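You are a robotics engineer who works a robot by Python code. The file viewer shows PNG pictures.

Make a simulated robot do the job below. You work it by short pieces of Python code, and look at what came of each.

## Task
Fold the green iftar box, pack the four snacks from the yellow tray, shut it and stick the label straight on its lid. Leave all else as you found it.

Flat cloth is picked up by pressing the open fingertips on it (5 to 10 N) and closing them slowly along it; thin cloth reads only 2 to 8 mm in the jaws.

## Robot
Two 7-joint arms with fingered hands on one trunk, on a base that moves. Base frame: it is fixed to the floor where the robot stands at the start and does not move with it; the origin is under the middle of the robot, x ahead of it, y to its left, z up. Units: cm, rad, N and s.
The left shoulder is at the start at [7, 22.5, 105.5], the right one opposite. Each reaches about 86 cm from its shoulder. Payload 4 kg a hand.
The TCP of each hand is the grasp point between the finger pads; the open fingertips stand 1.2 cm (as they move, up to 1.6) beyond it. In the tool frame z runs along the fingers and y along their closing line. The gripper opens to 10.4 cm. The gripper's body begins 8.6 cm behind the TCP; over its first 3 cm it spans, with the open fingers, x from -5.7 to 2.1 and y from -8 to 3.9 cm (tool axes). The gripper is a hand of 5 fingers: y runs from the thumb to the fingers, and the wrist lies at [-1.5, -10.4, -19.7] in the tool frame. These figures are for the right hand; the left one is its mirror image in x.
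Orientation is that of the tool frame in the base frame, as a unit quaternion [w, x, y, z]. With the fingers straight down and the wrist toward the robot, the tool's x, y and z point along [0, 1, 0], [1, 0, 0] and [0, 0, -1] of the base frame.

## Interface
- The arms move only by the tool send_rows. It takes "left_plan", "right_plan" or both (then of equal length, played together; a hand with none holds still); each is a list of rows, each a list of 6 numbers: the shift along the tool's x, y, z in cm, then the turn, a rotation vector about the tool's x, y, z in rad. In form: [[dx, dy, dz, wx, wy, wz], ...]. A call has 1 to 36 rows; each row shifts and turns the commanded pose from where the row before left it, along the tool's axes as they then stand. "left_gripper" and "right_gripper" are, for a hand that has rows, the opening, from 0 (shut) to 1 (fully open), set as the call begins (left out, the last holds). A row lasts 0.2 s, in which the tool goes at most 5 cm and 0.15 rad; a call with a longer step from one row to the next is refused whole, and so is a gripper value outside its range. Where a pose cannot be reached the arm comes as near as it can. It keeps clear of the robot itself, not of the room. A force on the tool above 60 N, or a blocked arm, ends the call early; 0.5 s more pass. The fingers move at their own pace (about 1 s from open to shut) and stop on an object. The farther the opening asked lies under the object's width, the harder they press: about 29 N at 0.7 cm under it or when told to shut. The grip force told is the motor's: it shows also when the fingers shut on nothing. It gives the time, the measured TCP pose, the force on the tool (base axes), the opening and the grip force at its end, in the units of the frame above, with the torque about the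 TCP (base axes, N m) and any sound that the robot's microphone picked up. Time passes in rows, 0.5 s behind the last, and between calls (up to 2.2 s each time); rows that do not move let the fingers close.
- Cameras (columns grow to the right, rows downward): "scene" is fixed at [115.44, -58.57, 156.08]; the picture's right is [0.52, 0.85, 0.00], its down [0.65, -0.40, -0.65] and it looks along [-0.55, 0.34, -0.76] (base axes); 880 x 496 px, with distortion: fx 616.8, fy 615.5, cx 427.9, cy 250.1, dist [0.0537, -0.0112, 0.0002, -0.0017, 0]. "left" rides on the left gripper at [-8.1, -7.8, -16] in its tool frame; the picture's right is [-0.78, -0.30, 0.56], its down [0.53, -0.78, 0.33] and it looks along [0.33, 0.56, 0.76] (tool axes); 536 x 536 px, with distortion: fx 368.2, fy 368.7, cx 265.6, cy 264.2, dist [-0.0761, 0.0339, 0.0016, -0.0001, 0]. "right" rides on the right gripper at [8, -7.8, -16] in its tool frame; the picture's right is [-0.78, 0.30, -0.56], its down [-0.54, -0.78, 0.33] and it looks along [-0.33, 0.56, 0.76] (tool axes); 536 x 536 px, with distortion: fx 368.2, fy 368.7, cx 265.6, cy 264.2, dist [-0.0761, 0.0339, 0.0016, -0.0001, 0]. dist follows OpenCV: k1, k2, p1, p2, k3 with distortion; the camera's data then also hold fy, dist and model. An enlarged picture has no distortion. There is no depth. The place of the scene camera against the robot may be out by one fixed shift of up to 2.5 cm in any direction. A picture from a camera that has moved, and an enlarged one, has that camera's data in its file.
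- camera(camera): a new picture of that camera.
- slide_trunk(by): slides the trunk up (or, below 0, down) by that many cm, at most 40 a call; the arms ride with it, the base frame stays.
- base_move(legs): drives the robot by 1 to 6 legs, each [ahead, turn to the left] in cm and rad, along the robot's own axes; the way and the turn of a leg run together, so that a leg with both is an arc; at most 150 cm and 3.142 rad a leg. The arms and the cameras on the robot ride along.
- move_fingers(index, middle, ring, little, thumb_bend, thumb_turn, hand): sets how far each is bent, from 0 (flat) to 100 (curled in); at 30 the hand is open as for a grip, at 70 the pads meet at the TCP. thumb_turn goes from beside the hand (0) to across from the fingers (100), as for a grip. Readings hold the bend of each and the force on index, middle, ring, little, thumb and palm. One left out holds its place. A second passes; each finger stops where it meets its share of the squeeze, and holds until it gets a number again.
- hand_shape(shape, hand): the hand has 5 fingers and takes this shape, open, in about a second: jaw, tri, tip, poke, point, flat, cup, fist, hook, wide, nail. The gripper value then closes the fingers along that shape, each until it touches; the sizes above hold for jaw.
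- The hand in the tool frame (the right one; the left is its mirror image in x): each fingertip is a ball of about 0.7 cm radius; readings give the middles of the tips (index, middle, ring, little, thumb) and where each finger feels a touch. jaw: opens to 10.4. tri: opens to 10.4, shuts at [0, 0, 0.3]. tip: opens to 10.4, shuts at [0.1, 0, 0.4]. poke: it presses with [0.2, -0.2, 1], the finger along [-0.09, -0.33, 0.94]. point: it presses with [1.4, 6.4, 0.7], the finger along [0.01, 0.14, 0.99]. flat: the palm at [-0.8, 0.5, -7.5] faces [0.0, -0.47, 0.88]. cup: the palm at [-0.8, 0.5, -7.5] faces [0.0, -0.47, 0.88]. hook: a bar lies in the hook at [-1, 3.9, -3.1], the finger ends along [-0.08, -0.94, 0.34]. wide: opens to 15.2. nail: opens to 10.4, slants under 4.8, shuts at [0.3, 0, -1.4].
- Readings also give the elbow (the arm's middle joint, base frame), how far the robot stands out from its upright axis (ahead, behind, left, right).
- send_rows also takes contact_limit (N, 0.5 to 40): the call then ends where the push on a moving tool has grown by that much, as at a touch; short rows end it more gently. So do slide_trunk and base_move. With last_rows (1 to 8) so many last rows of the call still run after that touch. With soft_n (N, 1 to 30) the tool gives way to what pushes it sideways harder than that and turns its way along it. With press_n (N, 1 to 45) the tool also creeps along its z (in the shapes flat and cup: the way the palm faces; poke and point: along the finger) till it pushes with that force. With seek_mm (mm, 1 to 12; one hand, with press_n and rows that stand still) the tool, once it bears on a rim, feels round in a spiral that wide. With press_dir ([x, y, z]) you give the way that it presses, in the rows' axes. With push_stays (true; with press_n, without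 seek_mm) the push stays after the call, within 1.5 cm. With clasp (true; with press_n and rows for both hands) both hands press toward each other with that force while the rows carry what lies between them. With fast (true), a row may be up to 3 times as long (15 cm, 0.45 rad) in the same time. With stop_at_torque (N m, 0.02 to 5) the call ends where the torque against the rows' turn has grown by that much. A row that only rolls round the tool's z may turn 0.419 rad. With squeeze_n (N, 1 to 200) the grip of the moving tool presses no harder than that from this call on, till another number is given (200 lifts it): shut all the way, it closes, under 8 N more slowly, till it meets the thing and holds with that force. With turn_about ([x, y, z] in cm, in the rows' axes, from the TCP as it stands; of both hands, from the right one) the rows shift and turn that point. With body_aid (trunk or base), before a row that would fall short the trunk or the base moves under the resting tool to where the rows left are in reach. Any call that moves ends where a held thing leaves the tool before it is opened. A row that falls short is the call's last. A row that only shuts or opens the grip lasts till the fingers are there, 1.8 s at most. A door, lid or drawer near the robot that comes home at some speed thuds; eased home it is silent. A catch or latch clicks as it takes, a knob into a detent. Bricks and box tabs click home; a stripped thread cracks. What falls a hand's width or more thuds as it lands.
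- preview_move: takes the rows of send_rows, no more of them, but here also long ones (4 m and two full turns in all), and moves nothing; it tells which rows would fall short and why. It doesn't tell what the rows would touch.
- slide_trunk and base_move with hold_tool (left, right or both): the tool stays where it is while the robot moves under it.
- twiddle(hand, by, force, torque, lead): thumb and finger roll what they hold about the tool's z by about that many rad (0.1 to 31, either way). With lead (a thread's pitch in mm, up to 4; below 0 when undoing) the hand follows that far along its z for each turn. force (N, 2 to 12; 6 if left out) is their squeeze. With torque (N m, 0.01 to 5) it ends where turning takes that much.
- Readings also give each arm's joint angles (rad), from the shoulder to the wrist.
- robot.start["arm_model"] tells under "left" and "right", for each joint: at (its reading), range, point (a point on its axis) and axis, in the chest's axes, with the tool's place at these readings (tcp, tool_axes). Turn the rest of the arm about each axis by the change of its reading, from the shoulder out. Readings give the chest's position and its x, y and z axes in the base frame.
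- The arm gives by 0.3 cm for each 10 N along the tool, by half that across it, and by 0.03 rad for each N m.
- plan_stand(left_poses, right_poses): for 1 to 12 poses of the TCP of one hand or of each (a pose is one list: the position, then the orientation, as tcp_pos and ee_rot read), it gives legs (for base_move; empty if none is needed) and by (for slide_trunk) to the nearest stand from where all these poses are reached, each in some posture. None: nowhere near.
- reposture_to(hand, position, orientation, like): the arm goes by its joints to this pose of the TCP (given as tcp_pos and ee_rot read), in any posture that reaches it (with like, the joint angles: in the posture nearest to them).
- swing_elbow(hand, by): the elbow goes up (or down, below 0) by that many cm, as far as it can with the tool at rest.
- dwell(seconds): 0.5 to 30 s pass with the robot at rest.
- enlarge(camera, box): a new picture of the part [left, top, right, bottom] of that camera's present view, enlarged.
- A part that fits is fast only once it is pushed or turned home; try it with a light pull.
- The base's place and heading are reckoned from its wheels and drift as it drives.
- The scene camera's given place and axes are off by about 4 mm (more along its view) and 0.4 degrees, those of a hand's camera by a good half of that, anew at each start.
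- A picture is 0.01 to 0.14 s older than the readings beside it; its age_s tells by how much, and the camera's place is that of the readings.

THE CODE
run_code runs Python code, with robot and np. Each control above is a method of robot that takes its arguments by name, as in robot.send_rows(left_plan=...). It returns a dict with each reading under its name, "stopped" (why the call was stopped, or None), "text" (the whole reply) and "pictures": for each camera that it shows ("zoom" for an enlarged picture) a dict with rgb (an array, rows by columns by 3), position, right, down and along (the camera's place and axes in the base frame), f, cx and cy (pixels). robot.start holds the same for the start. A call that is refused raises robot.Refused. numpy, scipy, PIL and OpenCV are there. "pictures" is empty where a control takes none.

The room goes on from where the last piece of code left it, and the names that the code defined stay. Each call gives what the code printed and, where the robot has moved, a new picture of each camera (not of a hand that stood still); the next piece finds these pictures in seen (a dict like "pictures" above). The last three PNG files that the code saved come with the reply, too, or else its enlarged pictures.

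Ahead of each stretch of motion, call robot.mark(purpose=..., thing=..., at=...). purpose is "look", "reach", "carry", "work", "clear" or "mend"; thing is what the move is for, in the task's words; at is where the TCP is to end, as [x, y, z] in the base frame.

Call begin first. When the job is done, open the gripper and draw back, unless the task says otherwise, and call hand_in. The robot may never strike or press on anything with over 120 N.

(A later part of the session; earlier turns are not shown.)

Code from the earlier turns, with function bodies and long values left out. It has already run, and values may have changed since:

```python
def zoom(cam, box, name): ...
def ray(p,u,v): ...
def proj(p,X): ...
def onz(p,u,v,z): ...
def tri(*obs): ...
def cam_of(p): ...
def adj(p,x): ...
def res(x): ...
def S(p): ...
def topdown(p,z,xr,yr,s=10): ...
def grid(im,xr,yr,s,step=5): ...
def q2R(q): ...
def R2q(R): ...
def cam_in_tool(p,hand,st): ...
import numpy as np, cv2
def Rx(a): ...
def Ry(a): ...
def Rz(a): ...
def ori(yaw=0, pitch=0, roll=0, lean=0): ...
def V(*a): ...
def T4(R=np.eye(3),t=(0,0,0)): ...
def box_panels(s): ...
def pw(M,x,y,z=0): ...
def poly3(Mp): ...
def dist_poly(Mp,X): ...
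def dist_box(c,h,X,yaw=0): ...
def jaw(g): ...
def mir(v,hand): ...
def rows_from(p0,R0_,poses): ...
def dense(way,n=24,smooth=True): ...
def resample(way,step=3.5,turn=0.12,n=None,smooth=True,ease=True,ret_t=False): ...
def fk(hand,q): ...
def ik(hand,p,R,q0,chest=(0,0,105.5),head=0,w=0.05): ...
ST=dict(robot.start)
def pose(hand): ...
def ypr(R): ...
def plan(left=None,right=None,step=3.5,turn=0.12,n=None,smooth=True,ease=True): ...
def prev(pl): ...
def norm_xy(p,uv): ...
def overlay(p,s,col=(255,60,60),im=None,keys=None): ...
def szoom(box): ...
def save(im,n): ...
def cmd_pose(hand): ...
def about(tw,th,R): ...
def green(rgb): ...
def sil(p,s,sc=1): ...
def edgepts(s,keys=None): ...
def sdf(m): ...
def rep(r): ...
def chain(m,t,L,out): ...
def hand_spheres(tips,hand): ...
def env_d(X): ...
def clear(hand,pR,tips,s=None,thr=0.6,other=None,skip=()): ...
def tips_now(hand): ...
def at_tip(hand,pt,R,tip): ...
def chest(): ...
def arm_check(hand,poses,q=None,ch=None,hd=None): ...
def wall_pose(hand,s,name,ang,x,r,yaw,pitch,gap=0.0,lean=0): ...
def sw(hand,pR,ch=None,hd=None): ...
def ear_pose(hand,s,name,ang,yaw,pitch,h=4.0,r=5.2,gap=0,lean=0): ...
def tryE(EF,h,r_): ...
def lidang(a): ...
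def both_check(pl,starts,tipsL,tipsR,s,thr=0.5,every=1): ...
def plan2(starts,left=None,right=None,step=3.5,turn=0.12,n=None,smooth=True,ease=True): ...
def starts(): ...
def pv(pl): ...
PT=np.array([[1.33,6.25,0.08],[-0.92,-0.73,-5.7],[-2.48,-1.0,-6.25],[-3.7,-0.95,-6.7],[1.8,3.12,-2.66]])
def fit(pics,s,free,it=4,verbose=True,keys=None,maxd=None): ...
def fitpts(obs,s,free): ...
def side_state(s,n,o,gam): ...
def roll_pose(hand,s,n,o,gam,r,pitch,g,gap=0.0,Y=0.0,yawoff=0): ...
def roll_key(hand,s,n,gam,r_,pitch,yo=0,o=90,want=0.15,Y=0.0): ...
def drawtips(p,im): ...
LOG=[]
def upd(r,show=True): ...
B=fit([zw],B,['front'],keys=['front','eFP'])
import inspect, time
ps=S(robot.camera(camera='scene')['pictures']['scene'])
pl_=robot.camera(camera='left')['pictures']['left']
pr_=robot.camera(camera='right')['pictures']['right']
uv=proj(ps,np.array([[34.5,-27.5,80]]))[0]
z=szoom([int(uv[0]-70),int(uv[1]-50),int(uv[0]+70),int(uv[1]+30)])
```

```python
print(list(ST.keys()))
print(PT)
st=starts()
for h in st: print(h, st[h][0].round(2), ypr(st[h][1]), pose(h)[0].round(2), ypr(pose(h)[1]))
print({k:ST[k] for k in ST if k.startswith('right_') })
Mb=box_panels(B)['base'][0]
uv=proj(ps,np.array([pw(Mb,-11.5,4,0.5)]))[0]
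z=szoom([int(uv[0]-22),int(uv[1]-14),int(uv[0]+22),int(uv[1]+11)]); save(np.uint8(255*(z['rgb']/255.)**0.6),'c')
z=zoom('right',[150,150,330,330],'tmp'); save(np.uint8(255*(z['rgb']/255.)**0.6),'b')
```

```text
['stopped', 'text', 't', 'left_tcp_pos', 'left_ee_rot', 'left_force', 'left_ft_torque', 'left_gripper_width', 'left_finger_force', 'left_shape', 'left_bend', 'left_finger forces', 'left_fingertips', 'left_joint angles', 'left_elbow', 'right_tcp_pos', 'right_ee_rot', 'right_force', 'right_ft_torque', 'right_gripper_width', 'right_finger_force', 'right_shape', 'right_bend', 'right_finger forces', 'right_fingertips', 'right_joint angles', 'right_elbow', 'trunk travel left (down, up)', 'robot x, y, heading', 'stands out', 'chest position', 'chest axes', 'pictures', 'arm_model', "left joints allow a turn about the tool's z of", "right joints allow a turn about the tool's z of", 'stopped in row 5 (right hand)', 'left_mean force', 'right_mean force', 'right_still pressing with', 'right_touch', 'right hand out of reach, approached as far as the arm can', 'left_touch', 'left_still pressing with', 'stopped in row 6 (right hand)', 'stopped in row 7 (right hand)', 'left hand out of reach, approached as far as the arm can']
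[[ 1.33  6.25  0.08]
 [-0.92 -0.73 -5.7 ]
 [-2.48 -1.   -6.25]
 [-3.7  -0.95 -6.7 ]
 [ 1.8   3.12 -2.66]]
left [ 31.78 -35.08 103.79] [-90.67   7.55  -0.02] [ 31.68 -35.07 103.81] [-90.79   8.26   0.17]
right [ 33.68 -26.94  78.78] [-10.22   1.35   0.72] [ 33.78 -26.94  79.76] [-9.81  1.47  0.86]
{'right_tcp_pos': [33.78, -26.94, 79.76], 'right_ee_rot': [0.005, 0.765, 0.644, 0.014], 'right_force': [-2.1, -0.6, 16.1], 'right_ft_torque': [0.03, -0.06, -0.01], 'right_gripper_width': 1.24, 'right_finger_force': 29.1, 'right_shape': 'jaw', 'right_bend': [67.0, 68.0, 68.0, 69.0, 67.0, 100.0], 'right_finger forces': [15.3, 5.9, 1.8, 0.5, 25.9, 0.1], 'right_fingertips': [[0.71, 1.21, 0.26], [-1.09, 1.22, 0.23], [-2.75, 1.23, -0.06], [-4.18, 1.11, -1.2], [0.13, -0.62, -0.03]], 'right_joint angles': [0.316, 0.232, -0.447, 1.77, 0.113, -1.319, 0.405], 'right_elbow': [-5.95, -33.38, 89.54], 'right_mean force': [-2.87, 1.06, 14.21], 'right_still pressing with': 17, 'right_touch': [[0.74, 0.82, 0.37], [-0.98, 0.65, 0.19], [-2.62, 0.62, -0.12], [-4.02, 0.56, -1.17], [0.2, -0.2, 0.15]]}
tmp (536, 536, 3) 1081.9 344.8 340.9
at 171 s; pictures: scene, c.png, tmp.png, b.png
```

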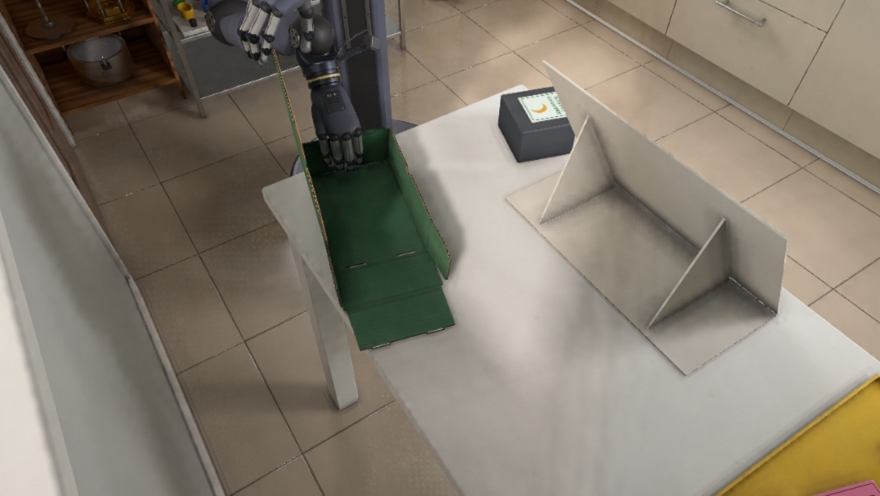

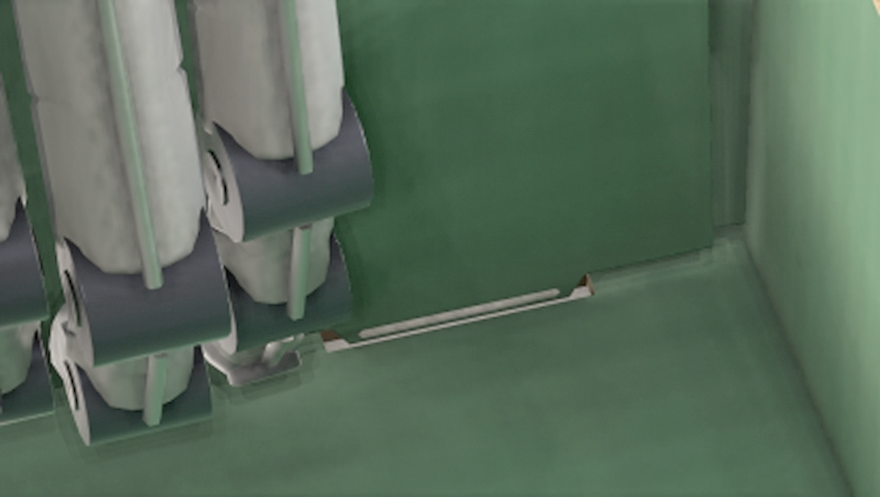

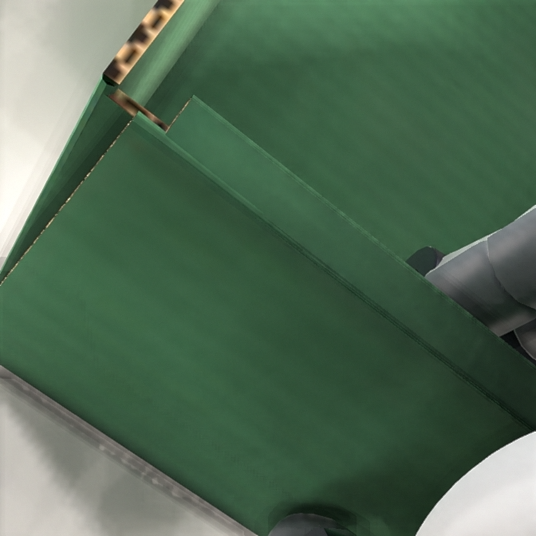

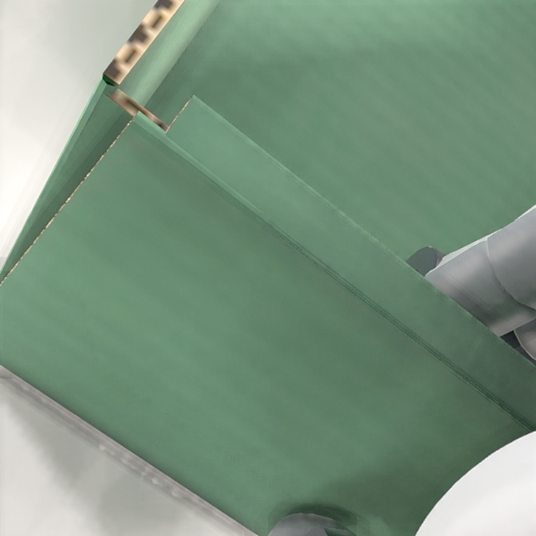

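```python
Mb=box_panels(B)['base'][0]
Rp=ori(-90,20)
tgt=at_tip('left',pw(Mb,-11.7,5.4,8.9),Rp,PT[0]); print(tgt[0])
st=starts()
up1=(st['left'][0]+V(0,0,6),st['left'][1])
mid=(V(34,-20,108),ori(-90,14))
pl=plan2(st,left=[up1,mid],step=4.0)
print(len(pl['left_plan'])); pv(pl)
both_check(pl,st,jaw(0.6),np.array(ST['right_fingertips']),B,thr=0.8)
st2=dict(st,left=mid)
pl2=plan2(st2,left=[(tgt[0]+V(0,1,7),Rp),tgt],step=4.0)
both_check(pl2,st2,PT,np.array(ST['right_fingertips']),B,thr=1.2)
print(clear('left',(tgt[0]-V(0,0,1),Rp),PT,B,2.0,('right',pose('right'),np.array(ST['right_fingertips']))))
print(sw('left',mid),sw('left',tgt))
```

```text
[ 36.77 -16.67  84.99]
7
preview: every row is in reach
1 L {'little_tip/tuck': 0.6} R {}
8 L {'index_tip/otherhand': 0.5, 'index_tip/tN': 0.6, 'index_tip/iN': 0.6, 'index_tip/oN': 0.7} R {}
{'index_tip/tN': -0.4, 'index_tip/iN': -0.4, 'index_tip/oN': -0.2, 'index_tip/eFN': 0.2, 'index/tN': 0.2, 'index/oN': 0.3, 'index/iN': 0.3, 'index/otherhand': 0.8, 'index/eFN': 0.9, 'index_tip/otherhand': 1.0, 'thumb_tip/oN': 1.6, 'thumb_tip/front': 1.7, 'thumb_tip/tN': 1.7, 'thumb/oN': 1.9, 'thumb/front': 2.0, 'thumb_tip/eFN': 2.0}
46.8 50.5
at 171 s; pictures: scene
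```

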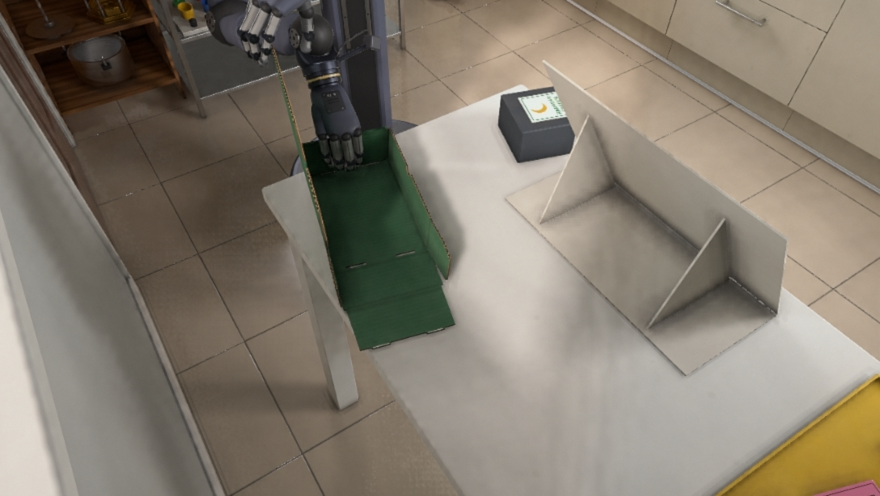

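```python
tgt=at_tip('left',pw(Mb,-11.7,5.7,9.0),Rp,PT[0])
robot.mark(purpose='reach',thing='top of the near side wall of the iftar box',at=[float(v) for v in tgt[0]])
upd(robot.send_rows(**pl),False)
upd(robot.hand_shape(shape='point',hand='left'),False)
st=dict(st,left=mid)
pl2=plan2(st,left=[(tgt[0]+V(0,1,7),Rp),tgt],step=4.0)
r=robot.send_rows(**pl2); upd(r)
print(r['text'])
z=szoom([280,110,420,200]); save(np.uint8(255*(z['rgb']/255.)**0.7),'c')
```

```text
t 178.1 stopped: None
  right [33.84, -26.89, 79.66] ypl [-9.8  1.4  0.9] F [0.7, -0.8, 11.1] w 1.26 ff [14.2, 7.4, 2.1, 0.0, 23.2, 0.1] elb [-6.11, -33.3, 89.49] q [0.314, 0.232, -0.447, 1.763, 0.115, -1.314, 0.405]
  >> right_touch: [[0.73, 0.7, 0.28], [-1.08, 0.59, 0.09], [-2.6, 0.48, -0.22], -, [0.06, -0.19, 0.11]]
t: 178.1
left_tcp_pos: [36.99, -16.4, 84.73]
left_ee_rot: [0.176, 0.984, -0.003, 0.002]
left_force: [0.9, -0.4, -0.1]
left_ft_torque: [0.01, -0.03, -0.02]
left_gripper_width: 9.62
left_finger_force: 0.2
left_shape: point
left_bend: [29.0, 100.0, 100.0, 100.0, 98.0, 87.0]
left_finger forces: [0.0, 0.0, 0.0, 0.0, 0.0, 0.0]
left_fingertips: [[-1.41, 6.33, 0.0], [0.98, -0.75, -5.7], [2.59, -0.94, -6.28], [3.76, -1.04, -6.72], [-1.65, 3.13, -2.79]]
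left_joint angles: [1.079, 0.543, -1.454, 1.449, 1.855, -0.52, -0.838]
left_elbow: [25.04, 27.5, 106.11]
right_tcp_pos: [33.84, -26.89, 79.66]
right_ee_rot: [0.004, 0.765, 0.644, 0.014]
right_force: [0.7, -0.8, 11.1]
right_ft_torque: [0.06, -0.02, 0.02]
right_gripper_width: 1.26
right_finger_force: 29.0
right_shape: jaw
right_bend: [69.0, 70.0, 69.0, 69.0, 67.0, 100.0]
right_finger forces: [14.2, 7.4, 2.1, 0.0, 23.2, 0.1]
right_fingertips: [[0.58, 0.98, 0.34], [-1.13, 1.12, 0.07], [-2.73, 1.1, -0.21], [-4.21, 1.28, -1.29], [0.14, -0.67, 0.16]]
right_touch: [[0.73, 0.7, 0.28], [-1.08, 0.59, 0.09], [-2.6, 0.48, -0.22], -, [0.06, -0.19, 0.11]]
right_joint angles: [0.314, 0.232, -0.447, 1.763, 0.115, -1.314, 0.405]
right_elbow: [-6.11, -33.3, 89.49]
left joints allow a turn about the tool's z of: [2.443, 0.0]
trunk travel left (down, up): [-69.2, 24.8]
robot x, y, heading: [-16.21, -0.32, -0.266]
stands out: [61.4, 27.0, 45.0, 36.1]
chest position: [-16.28, -0.05, 119.76]
chest axes: [[0.9639, -0.2662, 0.0012], [0.2662, 0.9639, -0.0003], [-0.001, 0.0006, 1.0]]
at 178 s; pictures: scene, left, c.png
```

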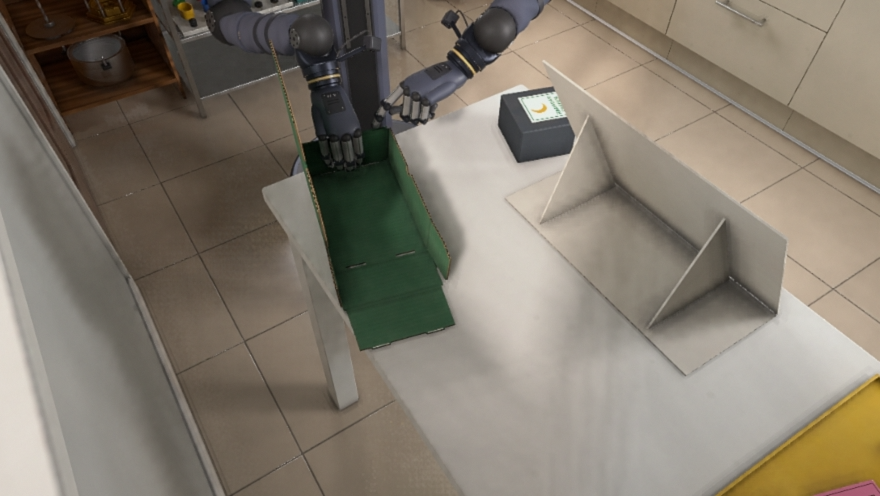

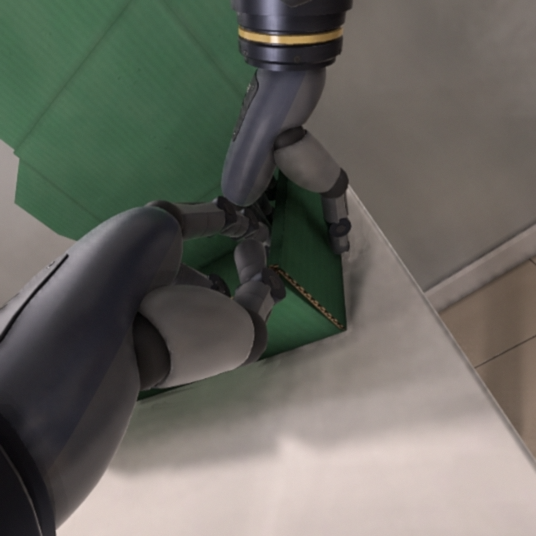

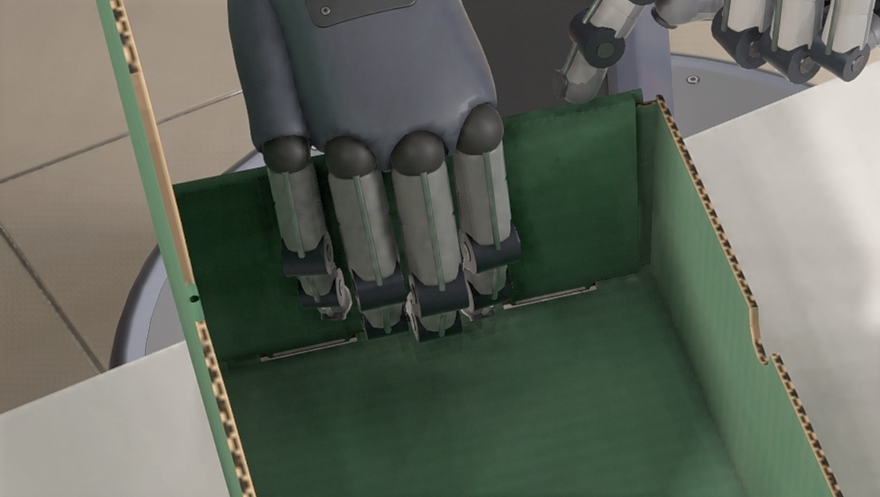

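```python
z=zoom('left',[210,150,370,340],'tmp'); im=np.uint8(255*(z['rgb']/255.)**0.6)
im2=overlay(z,B,im=im.copy(),keys=['tN','oN','front'])
p,R=pose('left'); tip=p+R@np.array(ST['left_fingertips'][0]); print(tip, (np.linalg.inv(Mb)@np.r_[tip,1]).round(2))
uv=proj(z,tip[None])[0]; cv2.circle(im2,tuple(np.int32(uv)),5,(0,0,255),2)
save(np.hstack([im,im2]),'b')
z=szoom([360,105,404,135]); im=np.uint8(255*(z['rgb']/255.)**0.6); im2=overlay(z,B,im=im.copy(),keys=['tN','oN','front']); uv=proj(z,tip[None])[0]; cv2.circle(im2,tuple(np.int32(uv)),5,(0,0,255),2); save(im2,'c')
```

```text
tmp (536, 536, 3) 1027.9 198.5 323.1
[ 35.54 -22.33  86.92] [-11.66   5.66   8.77   1.  ]
at 178 s; pictures: tmp.png, b.png, c.png
```

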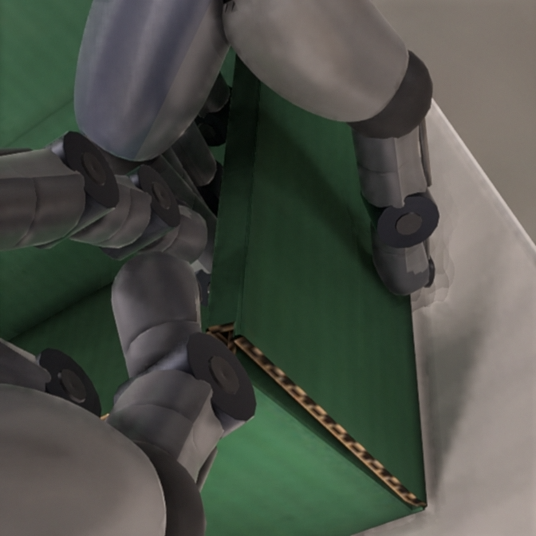

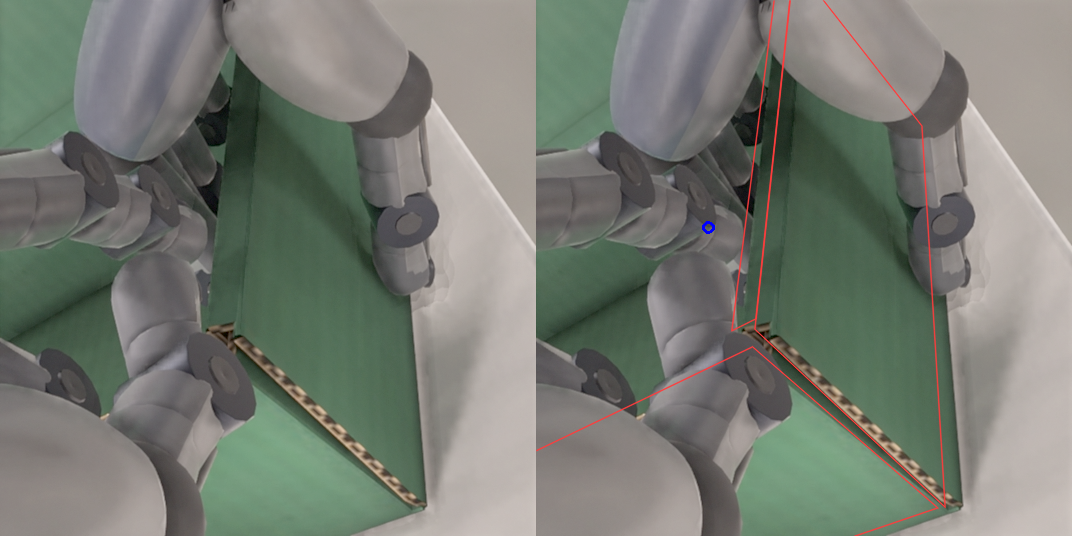

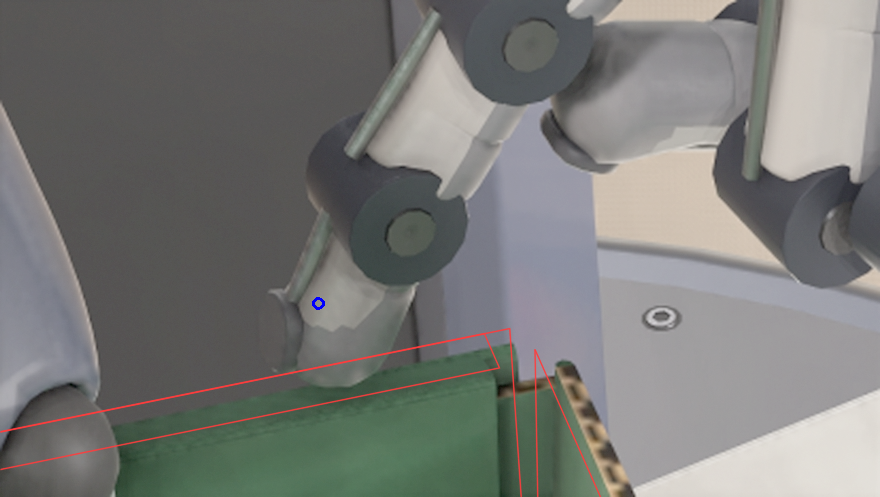

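```python
robot.mark(purpose='work',thing='press the near side wall down till its tabs click',at=[36.8,-16.4,84.0])
p,R=cmd_pose('left')
d=R.T@(Mb[:3,:3]@V(-0.22,0,-0.3))
dn=[float(v) for v in R.T@V(0,0,-1)]
r=robot.send_rows(left_plan=[[*map(float,d),0,0,0]]+[[0]*6]*4,press_n=18,press_dir=dn); upd(r); print(r['text'])
z=szoom([300,125,400,181]); save(np.uint8(255*(z['rgb']/255.)**0.6),'c')
```

```text
t 179.6 stopped: None
  right [33.82, -26.89, 79.65] ypl [-9.8  1.5  0.9] F [1.8, -1.5, 10.0] w 1.26 ff [14.9, 7.5, 2.1, 0.0, 22.0, 0.1] elb [-6.11, -33.3, 89.49] q [0.314, 0.232, -0.447, 1.761, 0.115, -1.312, 0.405]
  >> left_mean force: [-0.09, 3.88, 9.18] | left_touch: [[-1.42, 6.72, 0.12], -, -, -, -] | right_mean force: [1.7, -2.08, 10.48] | right_touch: [[0.61, 0.71, 0.27], [-1.07, 0.56, 0.11], [-2.61, 0.54, -0.22], -, [0.03, -0.21, 0.16]]
t: 179.6
left_tcp_pos: [36.71, -16.35, 83.32]
left_ee_rot: [0.194, 0.981, -0.002, 0.0]
left_force: [-0.6, 5.1, 11.4]
left_mean force: [-0.09, 3.88, 9.18]
left_ft_torque: [-0.81, 0.16, -0.07]
left_gripper_width: 0.02
left_finger_force: 0.1
left_shape: point
left_bend: [24.0, 100.0, 100.0, 100.0, 98.0, 87.0]
left_finger forces: [11.6, 0.0, 0.1, 0.1, 0.0, 0.1]
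left_fingertips: [[-1.59, 6.81, -0.35], [0.98, -0.75, -5.7], [2.59, -0.94, -6.28], [3.76, -1.04, -6.72], [-1.65, 3.13, -2.79]]
left_touch: [[-1.42, 6.72, 0.12], -, -, -, -]
left_joint angles: [1.005, 0.534, -1.401, 1.417, 1.901, -0.515, -0.942]
left_elbow: [24.58, 27.37, 104.63]
right_tcp_pos: [33.82, -26.89, 79.65]
right_ee_rot: [0.005, 0.765, 0.644, 0.014]
right_force: [1.8, -1.5, 10.0]
right_mean force: [1.7, -2.08, 10.48]
right_ft_torque: [0.09, 0.0, 0.06]
right_gripper_width: 1.26
right_finger_force: 28.6
right_shape: jaw
right_bend: [68.0, 69.0, 69.0, 69.0, 67.0, 100.0]
right_finger forces: [14.9, 7.5, 2.1, 0.0, 22.0, 0.1]
right_fingertips: [[0.58, 0.98, 0.34], [-1.13, 1.12, 0.07], [-2.73, 1.1, -0.21], [-4.21, 1.28, -1.29], [0.14, -0.67, 0.16]]
right_touch: [[0.61, 0.71, 0.27], [-1.07, 0.56, 0.11], [-2.61, 0.54, -0.22], -, [0.03, -0.21, 0.16]]
right_joint angles: [0.314, 0.232, -0.447, 1.761, 0.115, -1.312, 0.405]
right_elbow: [-6.11, -33.3, 89.49]
left joints allow a turn about the tool's z of: [2.269, -0.175]
trunk travel left (down, up): [-69.2, 24.8]
robot x, y, heading: [-16.21, -0.32, -0.266]
stands out: [61.1, 27.0, 45.0, 36.0]
chest position: [-16.5, 0.16, 119.87]
chest axes: [[0.964, -0.266, 0.0022], [0.266, 0.964, -0.001], [-0.0019, 0.0015, 1.0]]
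at 180 s; pictures: scene, left, c.png
```

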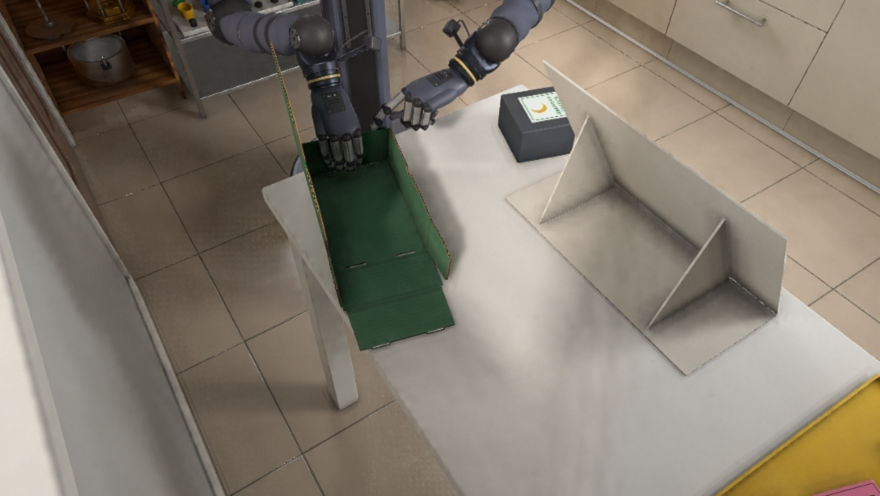

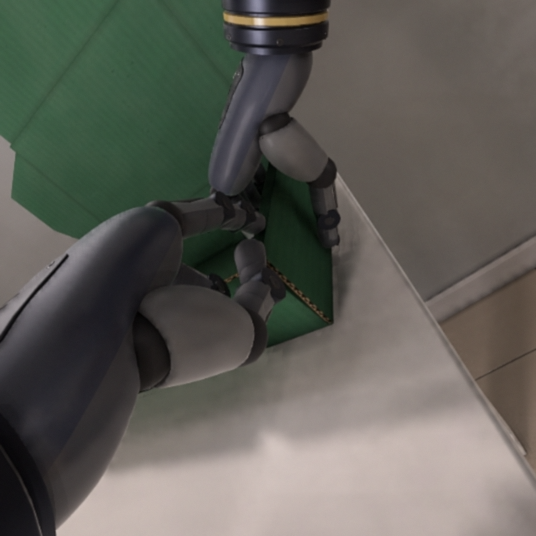

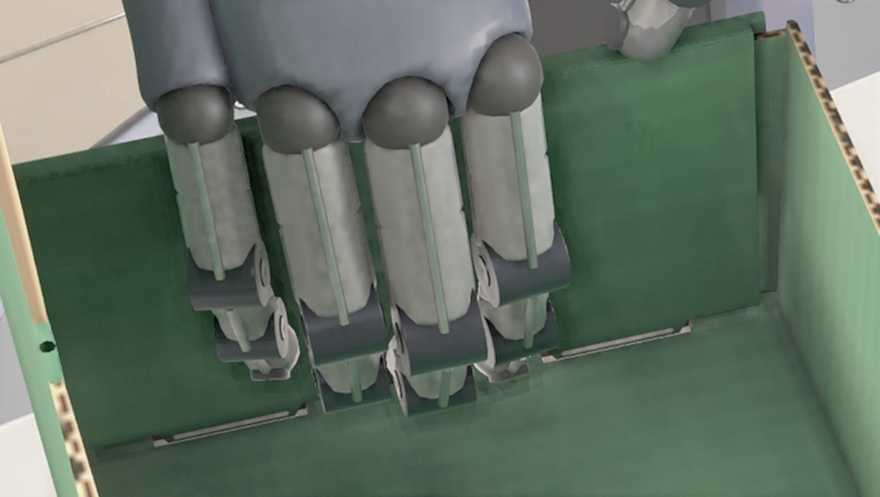

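```python
z=szoom([410,315,462,345]); a=np.uint8(255*(z['rgb']/255.)**0.6); save(a,'a')
z=szoom([385,243,425,266]); a=np.uint8(255*(z['rgb']/255.)**0.6); save(a,'b')
z=szoom([355,153,385,170]); a=np.uint8(255*(z['rgb']/255.)**0.6); save(a,'c')
```

```text
at 180 s; pictures: a.png, b.png, c.png
```

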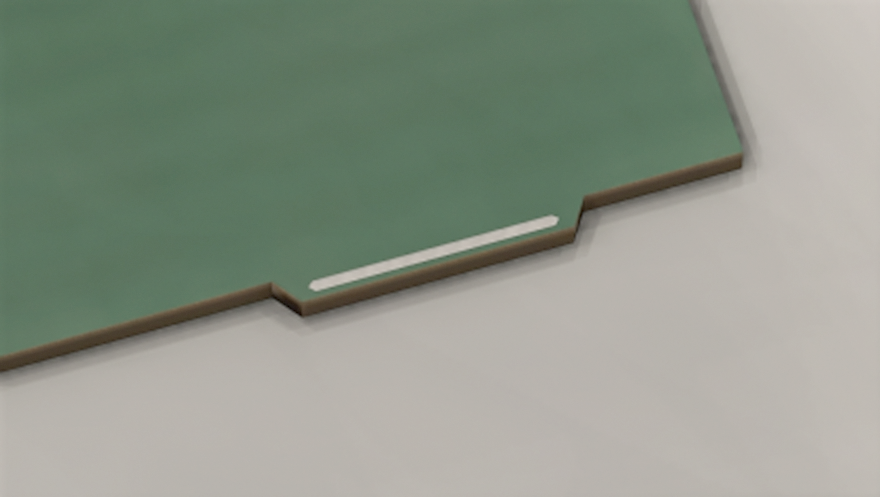

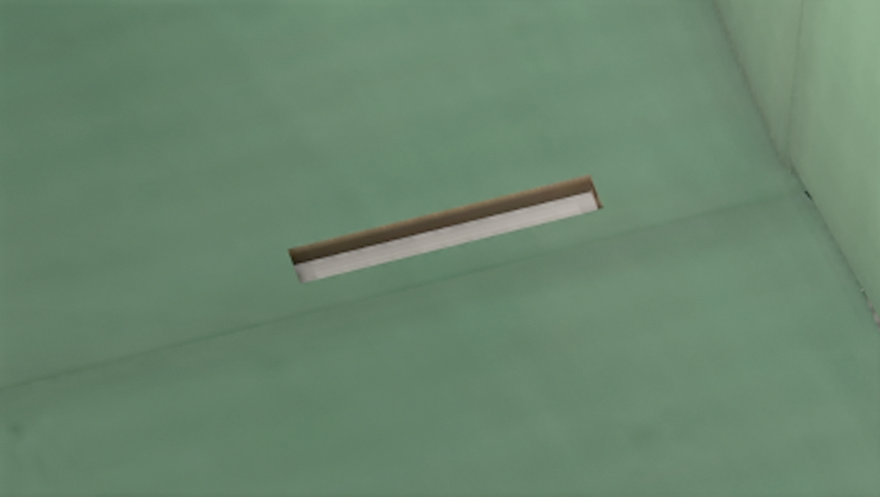

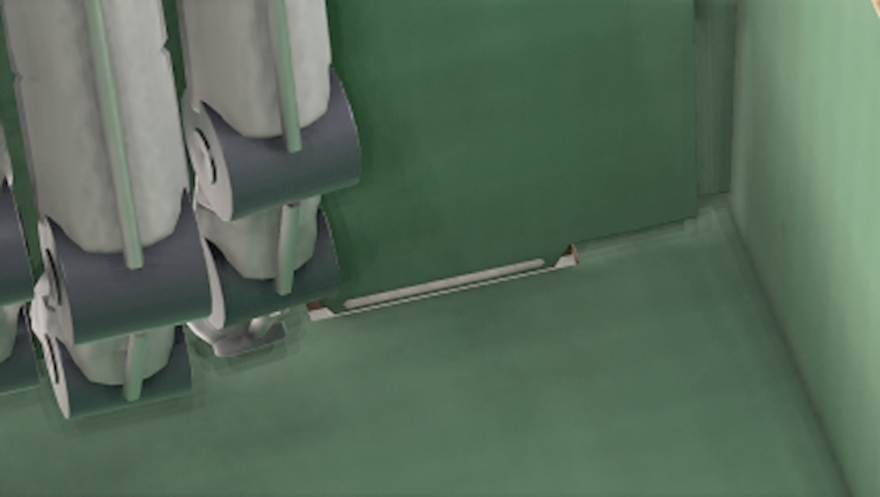

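```python
pR,RR=cmd_pose('right')
d=RR.T@V(0,0,0.6)
r=robot.send_rows(right_plan=[[*map(float,d),0,0,0]]+[[0]*6]*2,right_gripper=0,squeeze_n=4); upd(r)
print(ST['left_force'],ST['left_finger forces'])
p,R=cmd_pose('left'); dn=[float(v) for v in R.T@V(0,0,-1)]
r=robot.send_rows(left_plan=[[0]*6]*5,press_n=18,press_dir=dn); upd(r); print(r['text'])
z=szoom([355,153,385,170]); a=np.uint8(255*(z['rgb']/255.)**0.6); save(a,'b'); print(z['f'])
z=szoom([300,125,400,181]); save(np.uint8(255*(z['rgb']/255.)**0.6),'c')
```

```text
!!SOUND ['heard: click, click']
t 180.7 stopped: None
  right [33.84, -26.95, 79.57] ypl [-9.8  0.8  0.6] F [3.4, -0.3, 0.9] w 1.51 ff [2.7, 1.2, 0.0, 0.1, 0.2, 0.0] elb [-6.18, -33.52, 89.77] q [0.316, 0.232, -0.449, 1.765, 0.113, -1.326, 0.405]
  >> left_mean force: [-0.98, 2.17, 13.89] | left_touch: [[-1.31, 6.41, 0.16], -, -, -, -] | right_mean force: [3.25, -0.28, 1.2] | right_touch: [[0.61, 0.84, 0.3], [-0.99, 0.83, 0.24], -, -, -] | heard: click, click
[-1.2, 1.6, 13.7] [15.0, 0.0, 0.1, 0.0, 0.1, 0.1]
t 181.9 stopped: None
  right [33.8, -26.94, 79.56] ypl [-9.8  0.9  0.6] F [3.0, -0.6, 1.1] w 1.35 ff [2.2, 0.9, 0.0, 0.4, 0.3, 0.0] elb [-6.18, -33.52, 89.77] q [0.316, 0.232, -0.45, 1.765, 0.112, -1.326, 0.405]
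  >> left_mean force: [-0.76, 1.66, 16.86] | left_touch: [[-1.32, 6.14, 0.31], -, -, -, -] | right_mean force: [3.01, -0.83, 1.32] | right_touch: [[0.63, 0.91, 0.39], [-0.97, 0.9, 0.41], -, [-4.19, 0.7, -1.08], [0.06, -0.12, 0.13]]
t: 181.9
left_tcp_pos: [36.6, -16.62, 83.55]
left_ee_rot: [0.202, 0.979, -0.002, 0.0]
left_force: [-0.5, 0.5, 17.5]
left_mean force: [-0.76, 1.66, 16.86]
left_ft_torque: [-1.1, 0.24, -0.04]
left_gripper_width: 0.02
left_finger_force: 0.0
left_shape: point
left_bend: [28.0, 100.0, 100.0, 100.0, 98.0, 87.0]
left_finger forces: [18.1, 0.1, 0.1, 0.0, 0.0, 0.0]
left_fingertips: [[-1.45, 6.46, -0.03], [0.98, -0.75, -5.7], [2.59, -0.94, -6.28], [3.76, -1.04, -6.72], [-1.65, 3.13, -2.79]]
left_touch: [[-1.32, 6.14, 0.31], -, -, -, -]
left_joint angles: [0.997, 0.532, -1.389, 1.419, 1.909, -0.511, -0.955]
left_elbow: [24.56, 27.71, 103.96]
right_tcp_pos: [33.8, -26.94, 79.56]
right_ee_rot: [0.003, 0.765, 0.644, 0.009]
right_force: [3.0, -0.6, 1.1]
right_mean force: [3.01, -0.83, 1.32]
right_ft_torque: [0.01, 0.0, 0.05]
right_gripper_width: 1.35
right_finger_force: 3.8
right_shape: jaw
right_bend: [65.0, 65.0, 65.0, 68.0, 65.0, 100.0]
right_finger forces: [2.2, 0.9, 0.0, 0.4, 0.3, 0.0]
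right_fingertips: [[0.57, 1.43, 0.4], [-1.15, 1.45, 0.37], [-2.63, 1.51, 0.01], [-4.23, 1.29, -1.21], [0.02, -0.78, 0.02]]
right_touch: [[0.63, 0.91, 0.39], [-0.97, 0.9, 0.41], -, [-4.19, 0.7, -1.08], [0.06, -0.12, 0.13]]
right_joint angles: [0.316, 0.232, -0.45, 1.765, 0.112, -1.326, 0.405]
right_elbow: [-6.18, -33.52, 89.77]
left joints allow a turn about the tool's z of: [2.269, -0.175]
trunk travel left (down, up): [-69.3, 24.7]
robot x, y, heading: [-16.21, -0.32, -0.266]
stands out: [61.1, 27.0, 45.0, 36.0]
chest position: [-16.47, 0.19, 119.81]
chest axes: [[0.9639, -0.2662, 0.0017], [0.2662, 0.9639, -0.0004], [-0.0015, 0.0009, 1.0]]
9756.5
at 182 s; pictures: scene, left, b.png, c.png
```

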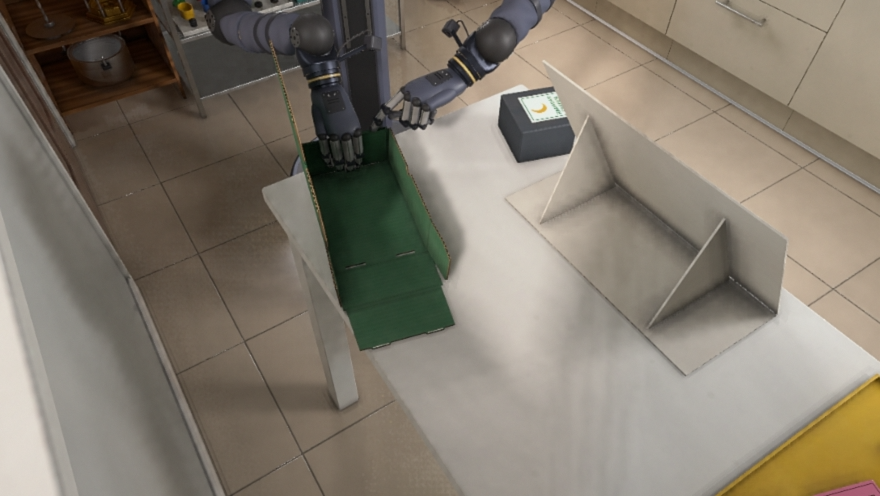

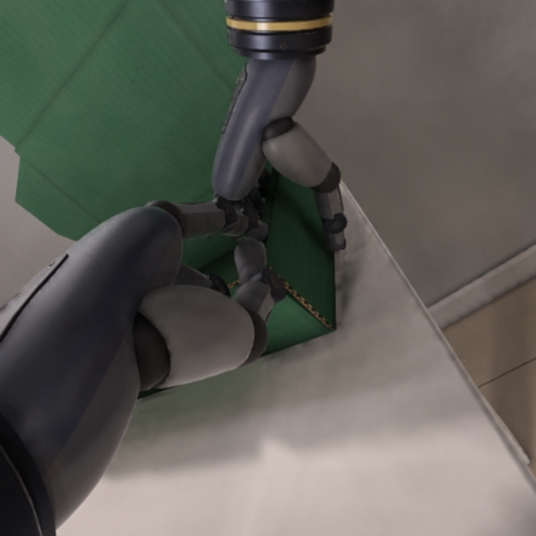

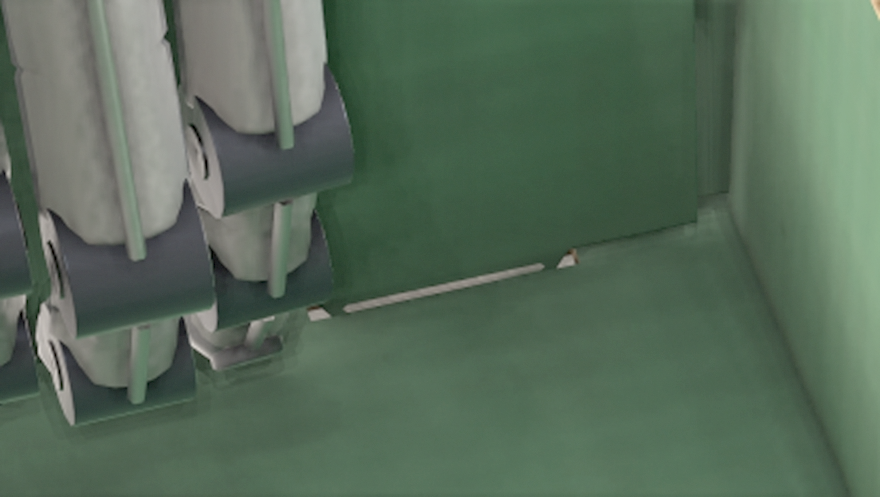

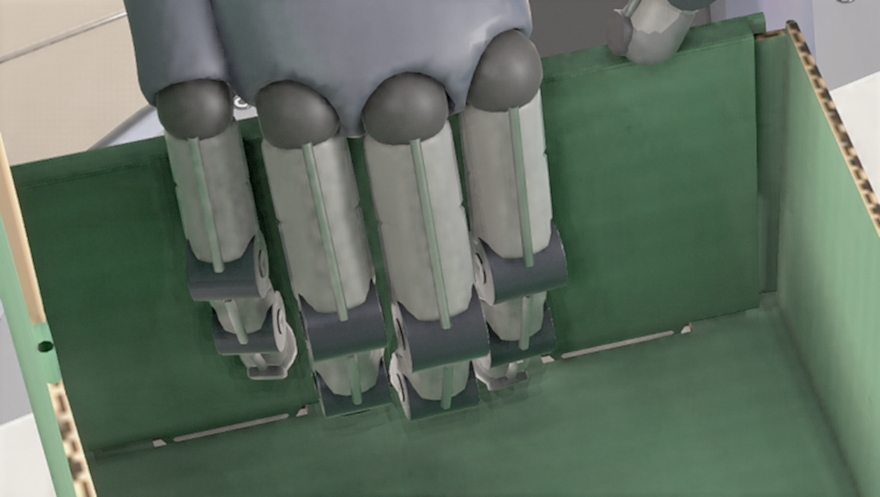

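```python
ps=S(robot.camera(camera='scene')['pictures']['scene'])
pr_=robot.camera(camera='right')['pictures']['right']; pl_=robot.camera(camera='left')['pictures']['left']
zz=szoom([260,100,480,360])
B2=fit([pr_,pl_,zz],B,['x','y','yaw','front','back','lid','eFP','eBP','oP'],maxd=8)
save(np.hstack([overlay(pr_,B2),overlay(pl_,B2)]),'a'); save(overlay(zz,B2),'b')
pR,RR=pose('right'); Mb=box_panels(B2)['base'][0]
G=np.linalg.inv(Mb)@T4(RR,pR); print(G.round(2))
def grip_of(s,G=G):
    M=box_panels(s)['base'][0]@G; return M[:3,3],M[:3,:3]
for yaw in (90,100,105,112):
  for ch,hd in [((-16.3,0,119.7),-15.3),((-4.7,-3.2,119.7),-15.3),((-4.7,-3.2,119.7),0),((0,-10,119.7),0),((0,-10,112),0),((0,-18,119.7),0)]:
    way=[grip_of(dict(B2,x=B2['x']+(39-B2['x'])*t,y=B2['y']+(-28-B2['y'])*t,yaw=B2['yaw']+(yaw-B2['yaw'])*t)) for t in np.linspace(0,1,7)]
    o=arm_check('right',way,ch=np.array(ch),hd=hd)
    print(yaw,ch,hd,'err',max(a[1] for a in o),o[-1][0],o[-1][2],sw('right',way[-1],ch,hd))
```

```text
{'x': 45.57, 'y': -30.5, 'yaw': -13.08, 'front': 87.65, 'back': 89.51, 'lid': -2.9, 'eFP': -5.8, 'eBP': -2.12, 'oP': -0.39} median err px 0.81 n 680
[[ -0.06   1.     0.02 -12.27]
 [  1.     0.06   0.01   0.81]
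 [  0.01   0.02  -1.     1.41]
 [  0.     0.     0.     1.  ]]
90 (-16.3, 0, 119.7) -15.3 err 1.02 [ 1.2   0.22 -0.8   0.13  1.43 -1.59 -2.1 ] [ 13. -37. 109.] 65.6
90 (-4.7, -3.2, 119.7) -15.3 err 0.0 [ 0.66  0.58 -0.55  1.23  1.43 -1.68 -1.6 ] [ 10. -48.  99.] 54.6
90 (-4.7, -3.2, 119.7) 0 err 0.0 [ 0.25  0.9  -0.23  1.47  1.58 -1.58 -1.55] [  9. -51. 100.] 50.2
90 (0, -10, 119.7) 0 err 0.0 [ 0.14  1.04 -0.39  1.78  1.66 -1.31 -1.37] [ 11. -61. 103.] 43.4
90 (0, -10, 112) 0 err 3.59 [ 0.36  1.27 -0.57  1.91  1.87 -1.25 -1.27] [ 12. -64. 102.] 40.3
90 (0, -18, 119.7) 0 err 0.0 [ 0.29  0.98 -0.61  1.89  1.55 -1.22 -1.14] [ 14. -67. 102.] 40.7
100 (-16.3, 0, 119.7) -15.3 err 3.13 [ 1.22  0.19 -0.71  0.12  1.28 -1.6  -2.22] [ 13. -36. 110.] 68.8
100 (-4.7, -3.2, 119.7) -15.3 err 0.0 [ 0.79  0.5  -0.62  1.03  1.39 -1.78 -1.8 ] [ 14. -47. 100.] 57.6
100 (-4.7, -3.2, 119.7) 0 err 0.0 [ 0.42  0.83 -0.32  1.32  1.52 -1.72 -1.72] [ 13. -50. 100.] 53.0
100 (0, -10, 119.7) 0 err 0.0 [ 0.31  0.95 -0.47  1.65  1.64 -1.49 -1.51] [ 15. -59. 101.] 46.3
100 (0, -10, 112) 0 err 3.45 [-0.93  2.54 -0.06  1.78  0.26  0.8   0.64] [ 30. -51. 127.] 43.4
100 (0, -18, 119.7) 0 err 0.0 [ 0.41  0.88 -0.65  1.76  1.57 -1.39 -1.31] [ 17. -65. 100.] 43.8
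105 (-16.3, 0, 119.7) -15.3 err 4.11 [ 1.24  0.18 -0.96  0.13  1.49 -1.59 -2.28] [ 14. -36. 110.] 70.2
105 (-4.7, -3.2, 119.7) -15.3 err 0.0 [ 0.85  0.45 -0.65  0.93  1.37 -1.81 -1.9 ] [ 16. -46. 101.] 59.0
105 (-4.7, -3.2, 119.7) 0 err 0.0 [ 0.5   0.79 -0.36  1.25  1.49 -1.78 -1.8 ] [ 15. -49. 100.] 54.2
105 (0, -10, 119.7) 0 err 0.0 [ 0.38  0.91 -0.5   1.59  1.62 -1.57 -1.58] [ 16. -58. 101.] 47.7
105 (0, -10, 112) 0 err 3.37 [ 0.57  1.07 -0.65  1.72  1.82 -1.54 -1.46] [ 17. -61.  99.] 44.9
105 (0, -18, 119.7) 0 err 0.0 [ 0.47  0.83 -0.67  1.69  1.58 -1.46 -1.39] [ 19. -64. 100.] 45.4
112 (-16.3, 0, 119.7) -15.3 err 5.39 [ 1.25  0.15 -1.02  0.13  1.49 -1.59 -2.37] [ 14. -35. 110.] 72.2
112 (-4.7, -3.2, 119.7) -15.3 err 0.0 [ 0.94  0.37 -0.7   0.77  1.32 -1.85 -2.05] [ 18. -44. 102.] 60.8
112 (-4.7, -3.2, 119.7) 0 err 0.0 [ 0.6   0.73 -0.42  1.14  1.44 -1.85 -1.92] [ 18. -47. 100.] 55.9
112 (0, -10, 119.7) 0 err 0.0 [ 0.47  0.84 -0.54  1.5   1.59 -1.67 -1.67] [ 19. -56. 100.] 49.5
112 (0, -10, 112) 0 err 3.25 [ 0.69  1.01 -0.75  1.63  1.82 -1.62 -1.55] [ 20. -60.  99.] 46.8
112 (0, -18, 119.7) 0 err 0.0 [ 0.55  0.77 -0.71  1.6   1.57 -1.56 -1.49] [ 21. -62.  99.] 47.5
at 182 s; pictures: a.png, b.png
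```

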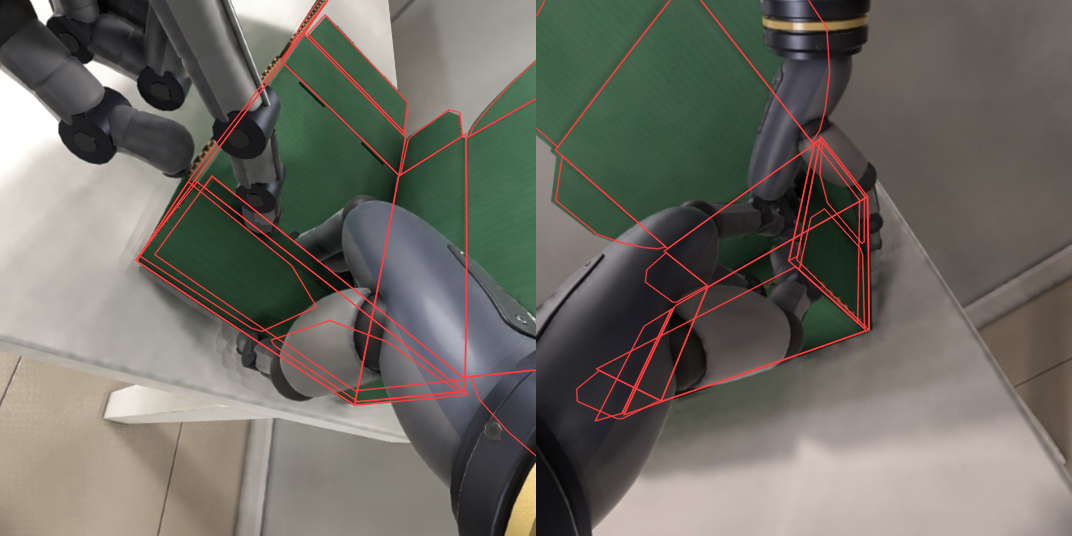

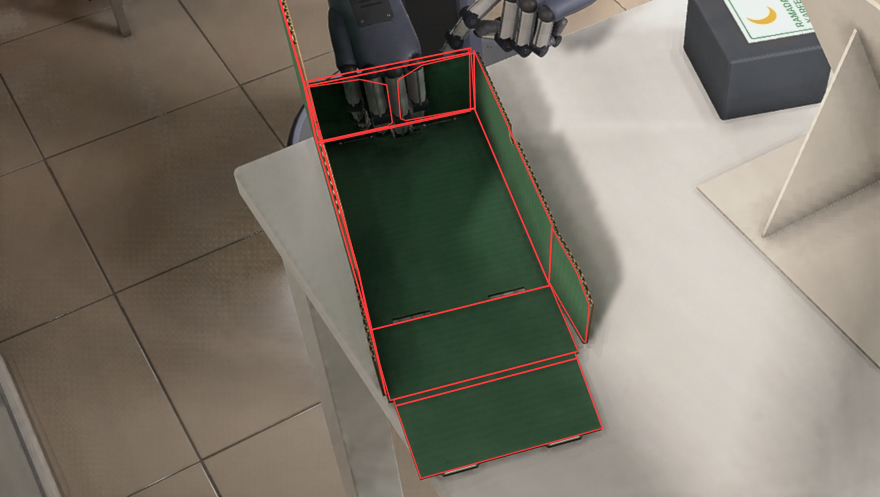

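```python
B=B2
def s_from_grip(px,py,yaw,s=B,G=G):
    c=V(px,py,0)-Rz(yaw)@V(G[0,3],G[1,3],0); return dict(s,x=c[0],y=c[1],yaw=yaw)
def box_env(s):
    out={}
    for k,Mp in box_panels(s).items():
        P=poly3(Mp); Q=np.vstack([np.linspace(a,b,12,endpoint=False) for a,b in zip(P,np.roll(P,-1,0))])
        E=env_d(Q); E['plate']=dist_box((76.5,3,78.2),(21.05,10,0.4),Q,0)
        for n in('block','sign','plate'):
            if E[n].min()<out.get(n,(99,))[0]: out[n]=(round(float(E[n].min()),1),k)
    return out
C=dict(B,x=39.0,y=-28.0,yaw=110.)
print(grip_of(C)[0])
keys=[(33.8,-26.9,-13),(31,-32,10),(27.5,-38.5,35),(28.5,-43,60),(35,-43.5,85),(*grip_of(C)[0][:2],110)]
from scipy.interpolate import PchipInterpolator
K=np.array(keys); f=PchipInterpolator(K[:,2],K[:,:2])
path=[s_from_grip(*f(a),a) for a in np.linspace(-13,110,14)]
for s in path: print(round(s['yaw']),round(s['x'],1),round(s['y'],1),box_env(s))
for ch,hd in [((-8.5,-0.7,119.7),10),((-6,-1.5,119.7),8),((-4,-2,119.7),5),((-6,-0.5,119.7),15)]:
    o=arm_check('right',[grip_of(s) for s in path],ch=np.array(ch),hd=hd)
    print(ch,hd,'err',max(a[1] for a in o),o[-1][0],o[-1][2],'min elbow y',min(a[2][1] for a in o),[sw('right',grip_of(s),ch,hd) for s in path[::2]+path[-1:]])
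```

```text
[ 42.43 -39.8   79.56]
-13 45.6 -30.4 {'block': (22.4, 'front'), 'sign': (28.0, 'front'), 'plate': (17.2, 'front')}
-4 44.9 -30.5 {'block': (22.5, 'front'), 'sign': (27.3, 'front'), 'plate': (16.0, 'eFP')}
6 43.8 -30.6 {'block': (21.7, 'front'), 'sign': (25.3, 'eFP'), 'plate': (12.9, 'eFP')}
15 42.2 -30.9 {'block': (19.3, 'eFP'), 'sign': (23.3, 'eFP'), 'plate': (9.5, 'iP')}
25 39.9 -31.6 {'block': (16.0, 'eFP'), 'sign': (21.8, 'eFP'), 'plate': (6.4, 'iP')}
34 38.1 -32.1 {'block': (12.8, 'iP'), 'sign': (20.2, 'iP'), 'plate': (3.6, 'iP')}
44 37.1 -32.6 {'block': (8.6, 'iP'), 'sign': (18.6, 'iP'), 'plate': (3.6, 'iP')}
53 36.1 -33.0 {'block': (7.2, 'iP'), 'sign': (18.9, 'iP'), 'plate': (5.0, 'iP')}
63 35.1 -32.6 {'block': (6.9, 'iP'), 'sign': (19.7, 'iP'), 'plate': (4.6, 'iP')}
72 35.5 -31.9 {'block': (6.9, 'iP'), 'sign': (18.0, 'dP'), 'plate': (4.7, 'iP')}
82 36.6 -31.5 {'block': (5.7, 'iP'), 'sign': (16.5, 'dP'), 'plate': (7.6, 'iP')}
91 37.3 -30.9 {'block': (4.7, 'iP'), 'sign': (16.0, 'dP'), 'plate': (11.1, 'iP')}
101 38.1 -29.6 {'block': (3.8, 'iP'), 'sign': (16.0, 'dP'), 'plate': (13.1, 'eBP')}
110 39.0 -28.0 {'block': (3.4, 'iP'), 'sign': (16.6, 'dP'), 'plate': (14.6, 'eBP')}
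(-8.5, -0.7, 119.7) 10 err 0.0 [ 0.46  0.9  -0.26  1.05  1.51 -1.83 -1.99] [ 18. -45. 102.] min elbow y -51.0 [29.6, 30.8, 34.2, 39.7, 44.8, 50.4, 55.2, 57.3]
(-6, -1.5, 119.7) 8 err 0.0 [ 0.41  0.93 -0.29  1.18  1.57 -1.79 -1.93] [ 17. -47. 102.] min elbow y -53.0 [28.2, 29.2, 32.6, 38.0, 43.0, 48.6, 53.3, 55.3]
(-4, -2, 119.7) 5 err 0.0 [ 0.42  0.91 -0.34  1.25  1.58 -1.77 -1.89] [ 17. -48. 102.] min elbow y -54.0 [27.5, 28.3, 31.6, 36.9, 41.9, 47.4, 52.1, 54.2]
(-6, -0.5, 119.7) 15 err 0.0 [ 0.11  1.08 -0.1   1.23  1.7  -1.71 -1.97] [ 18. -47. 104.] min elbow y -51.0 [27.1, 28.9, 33.0, 38.7, 43.6, 48.6, 52.8, 54.5]
at 182 s; pictures: none, as the robot has not moved
```

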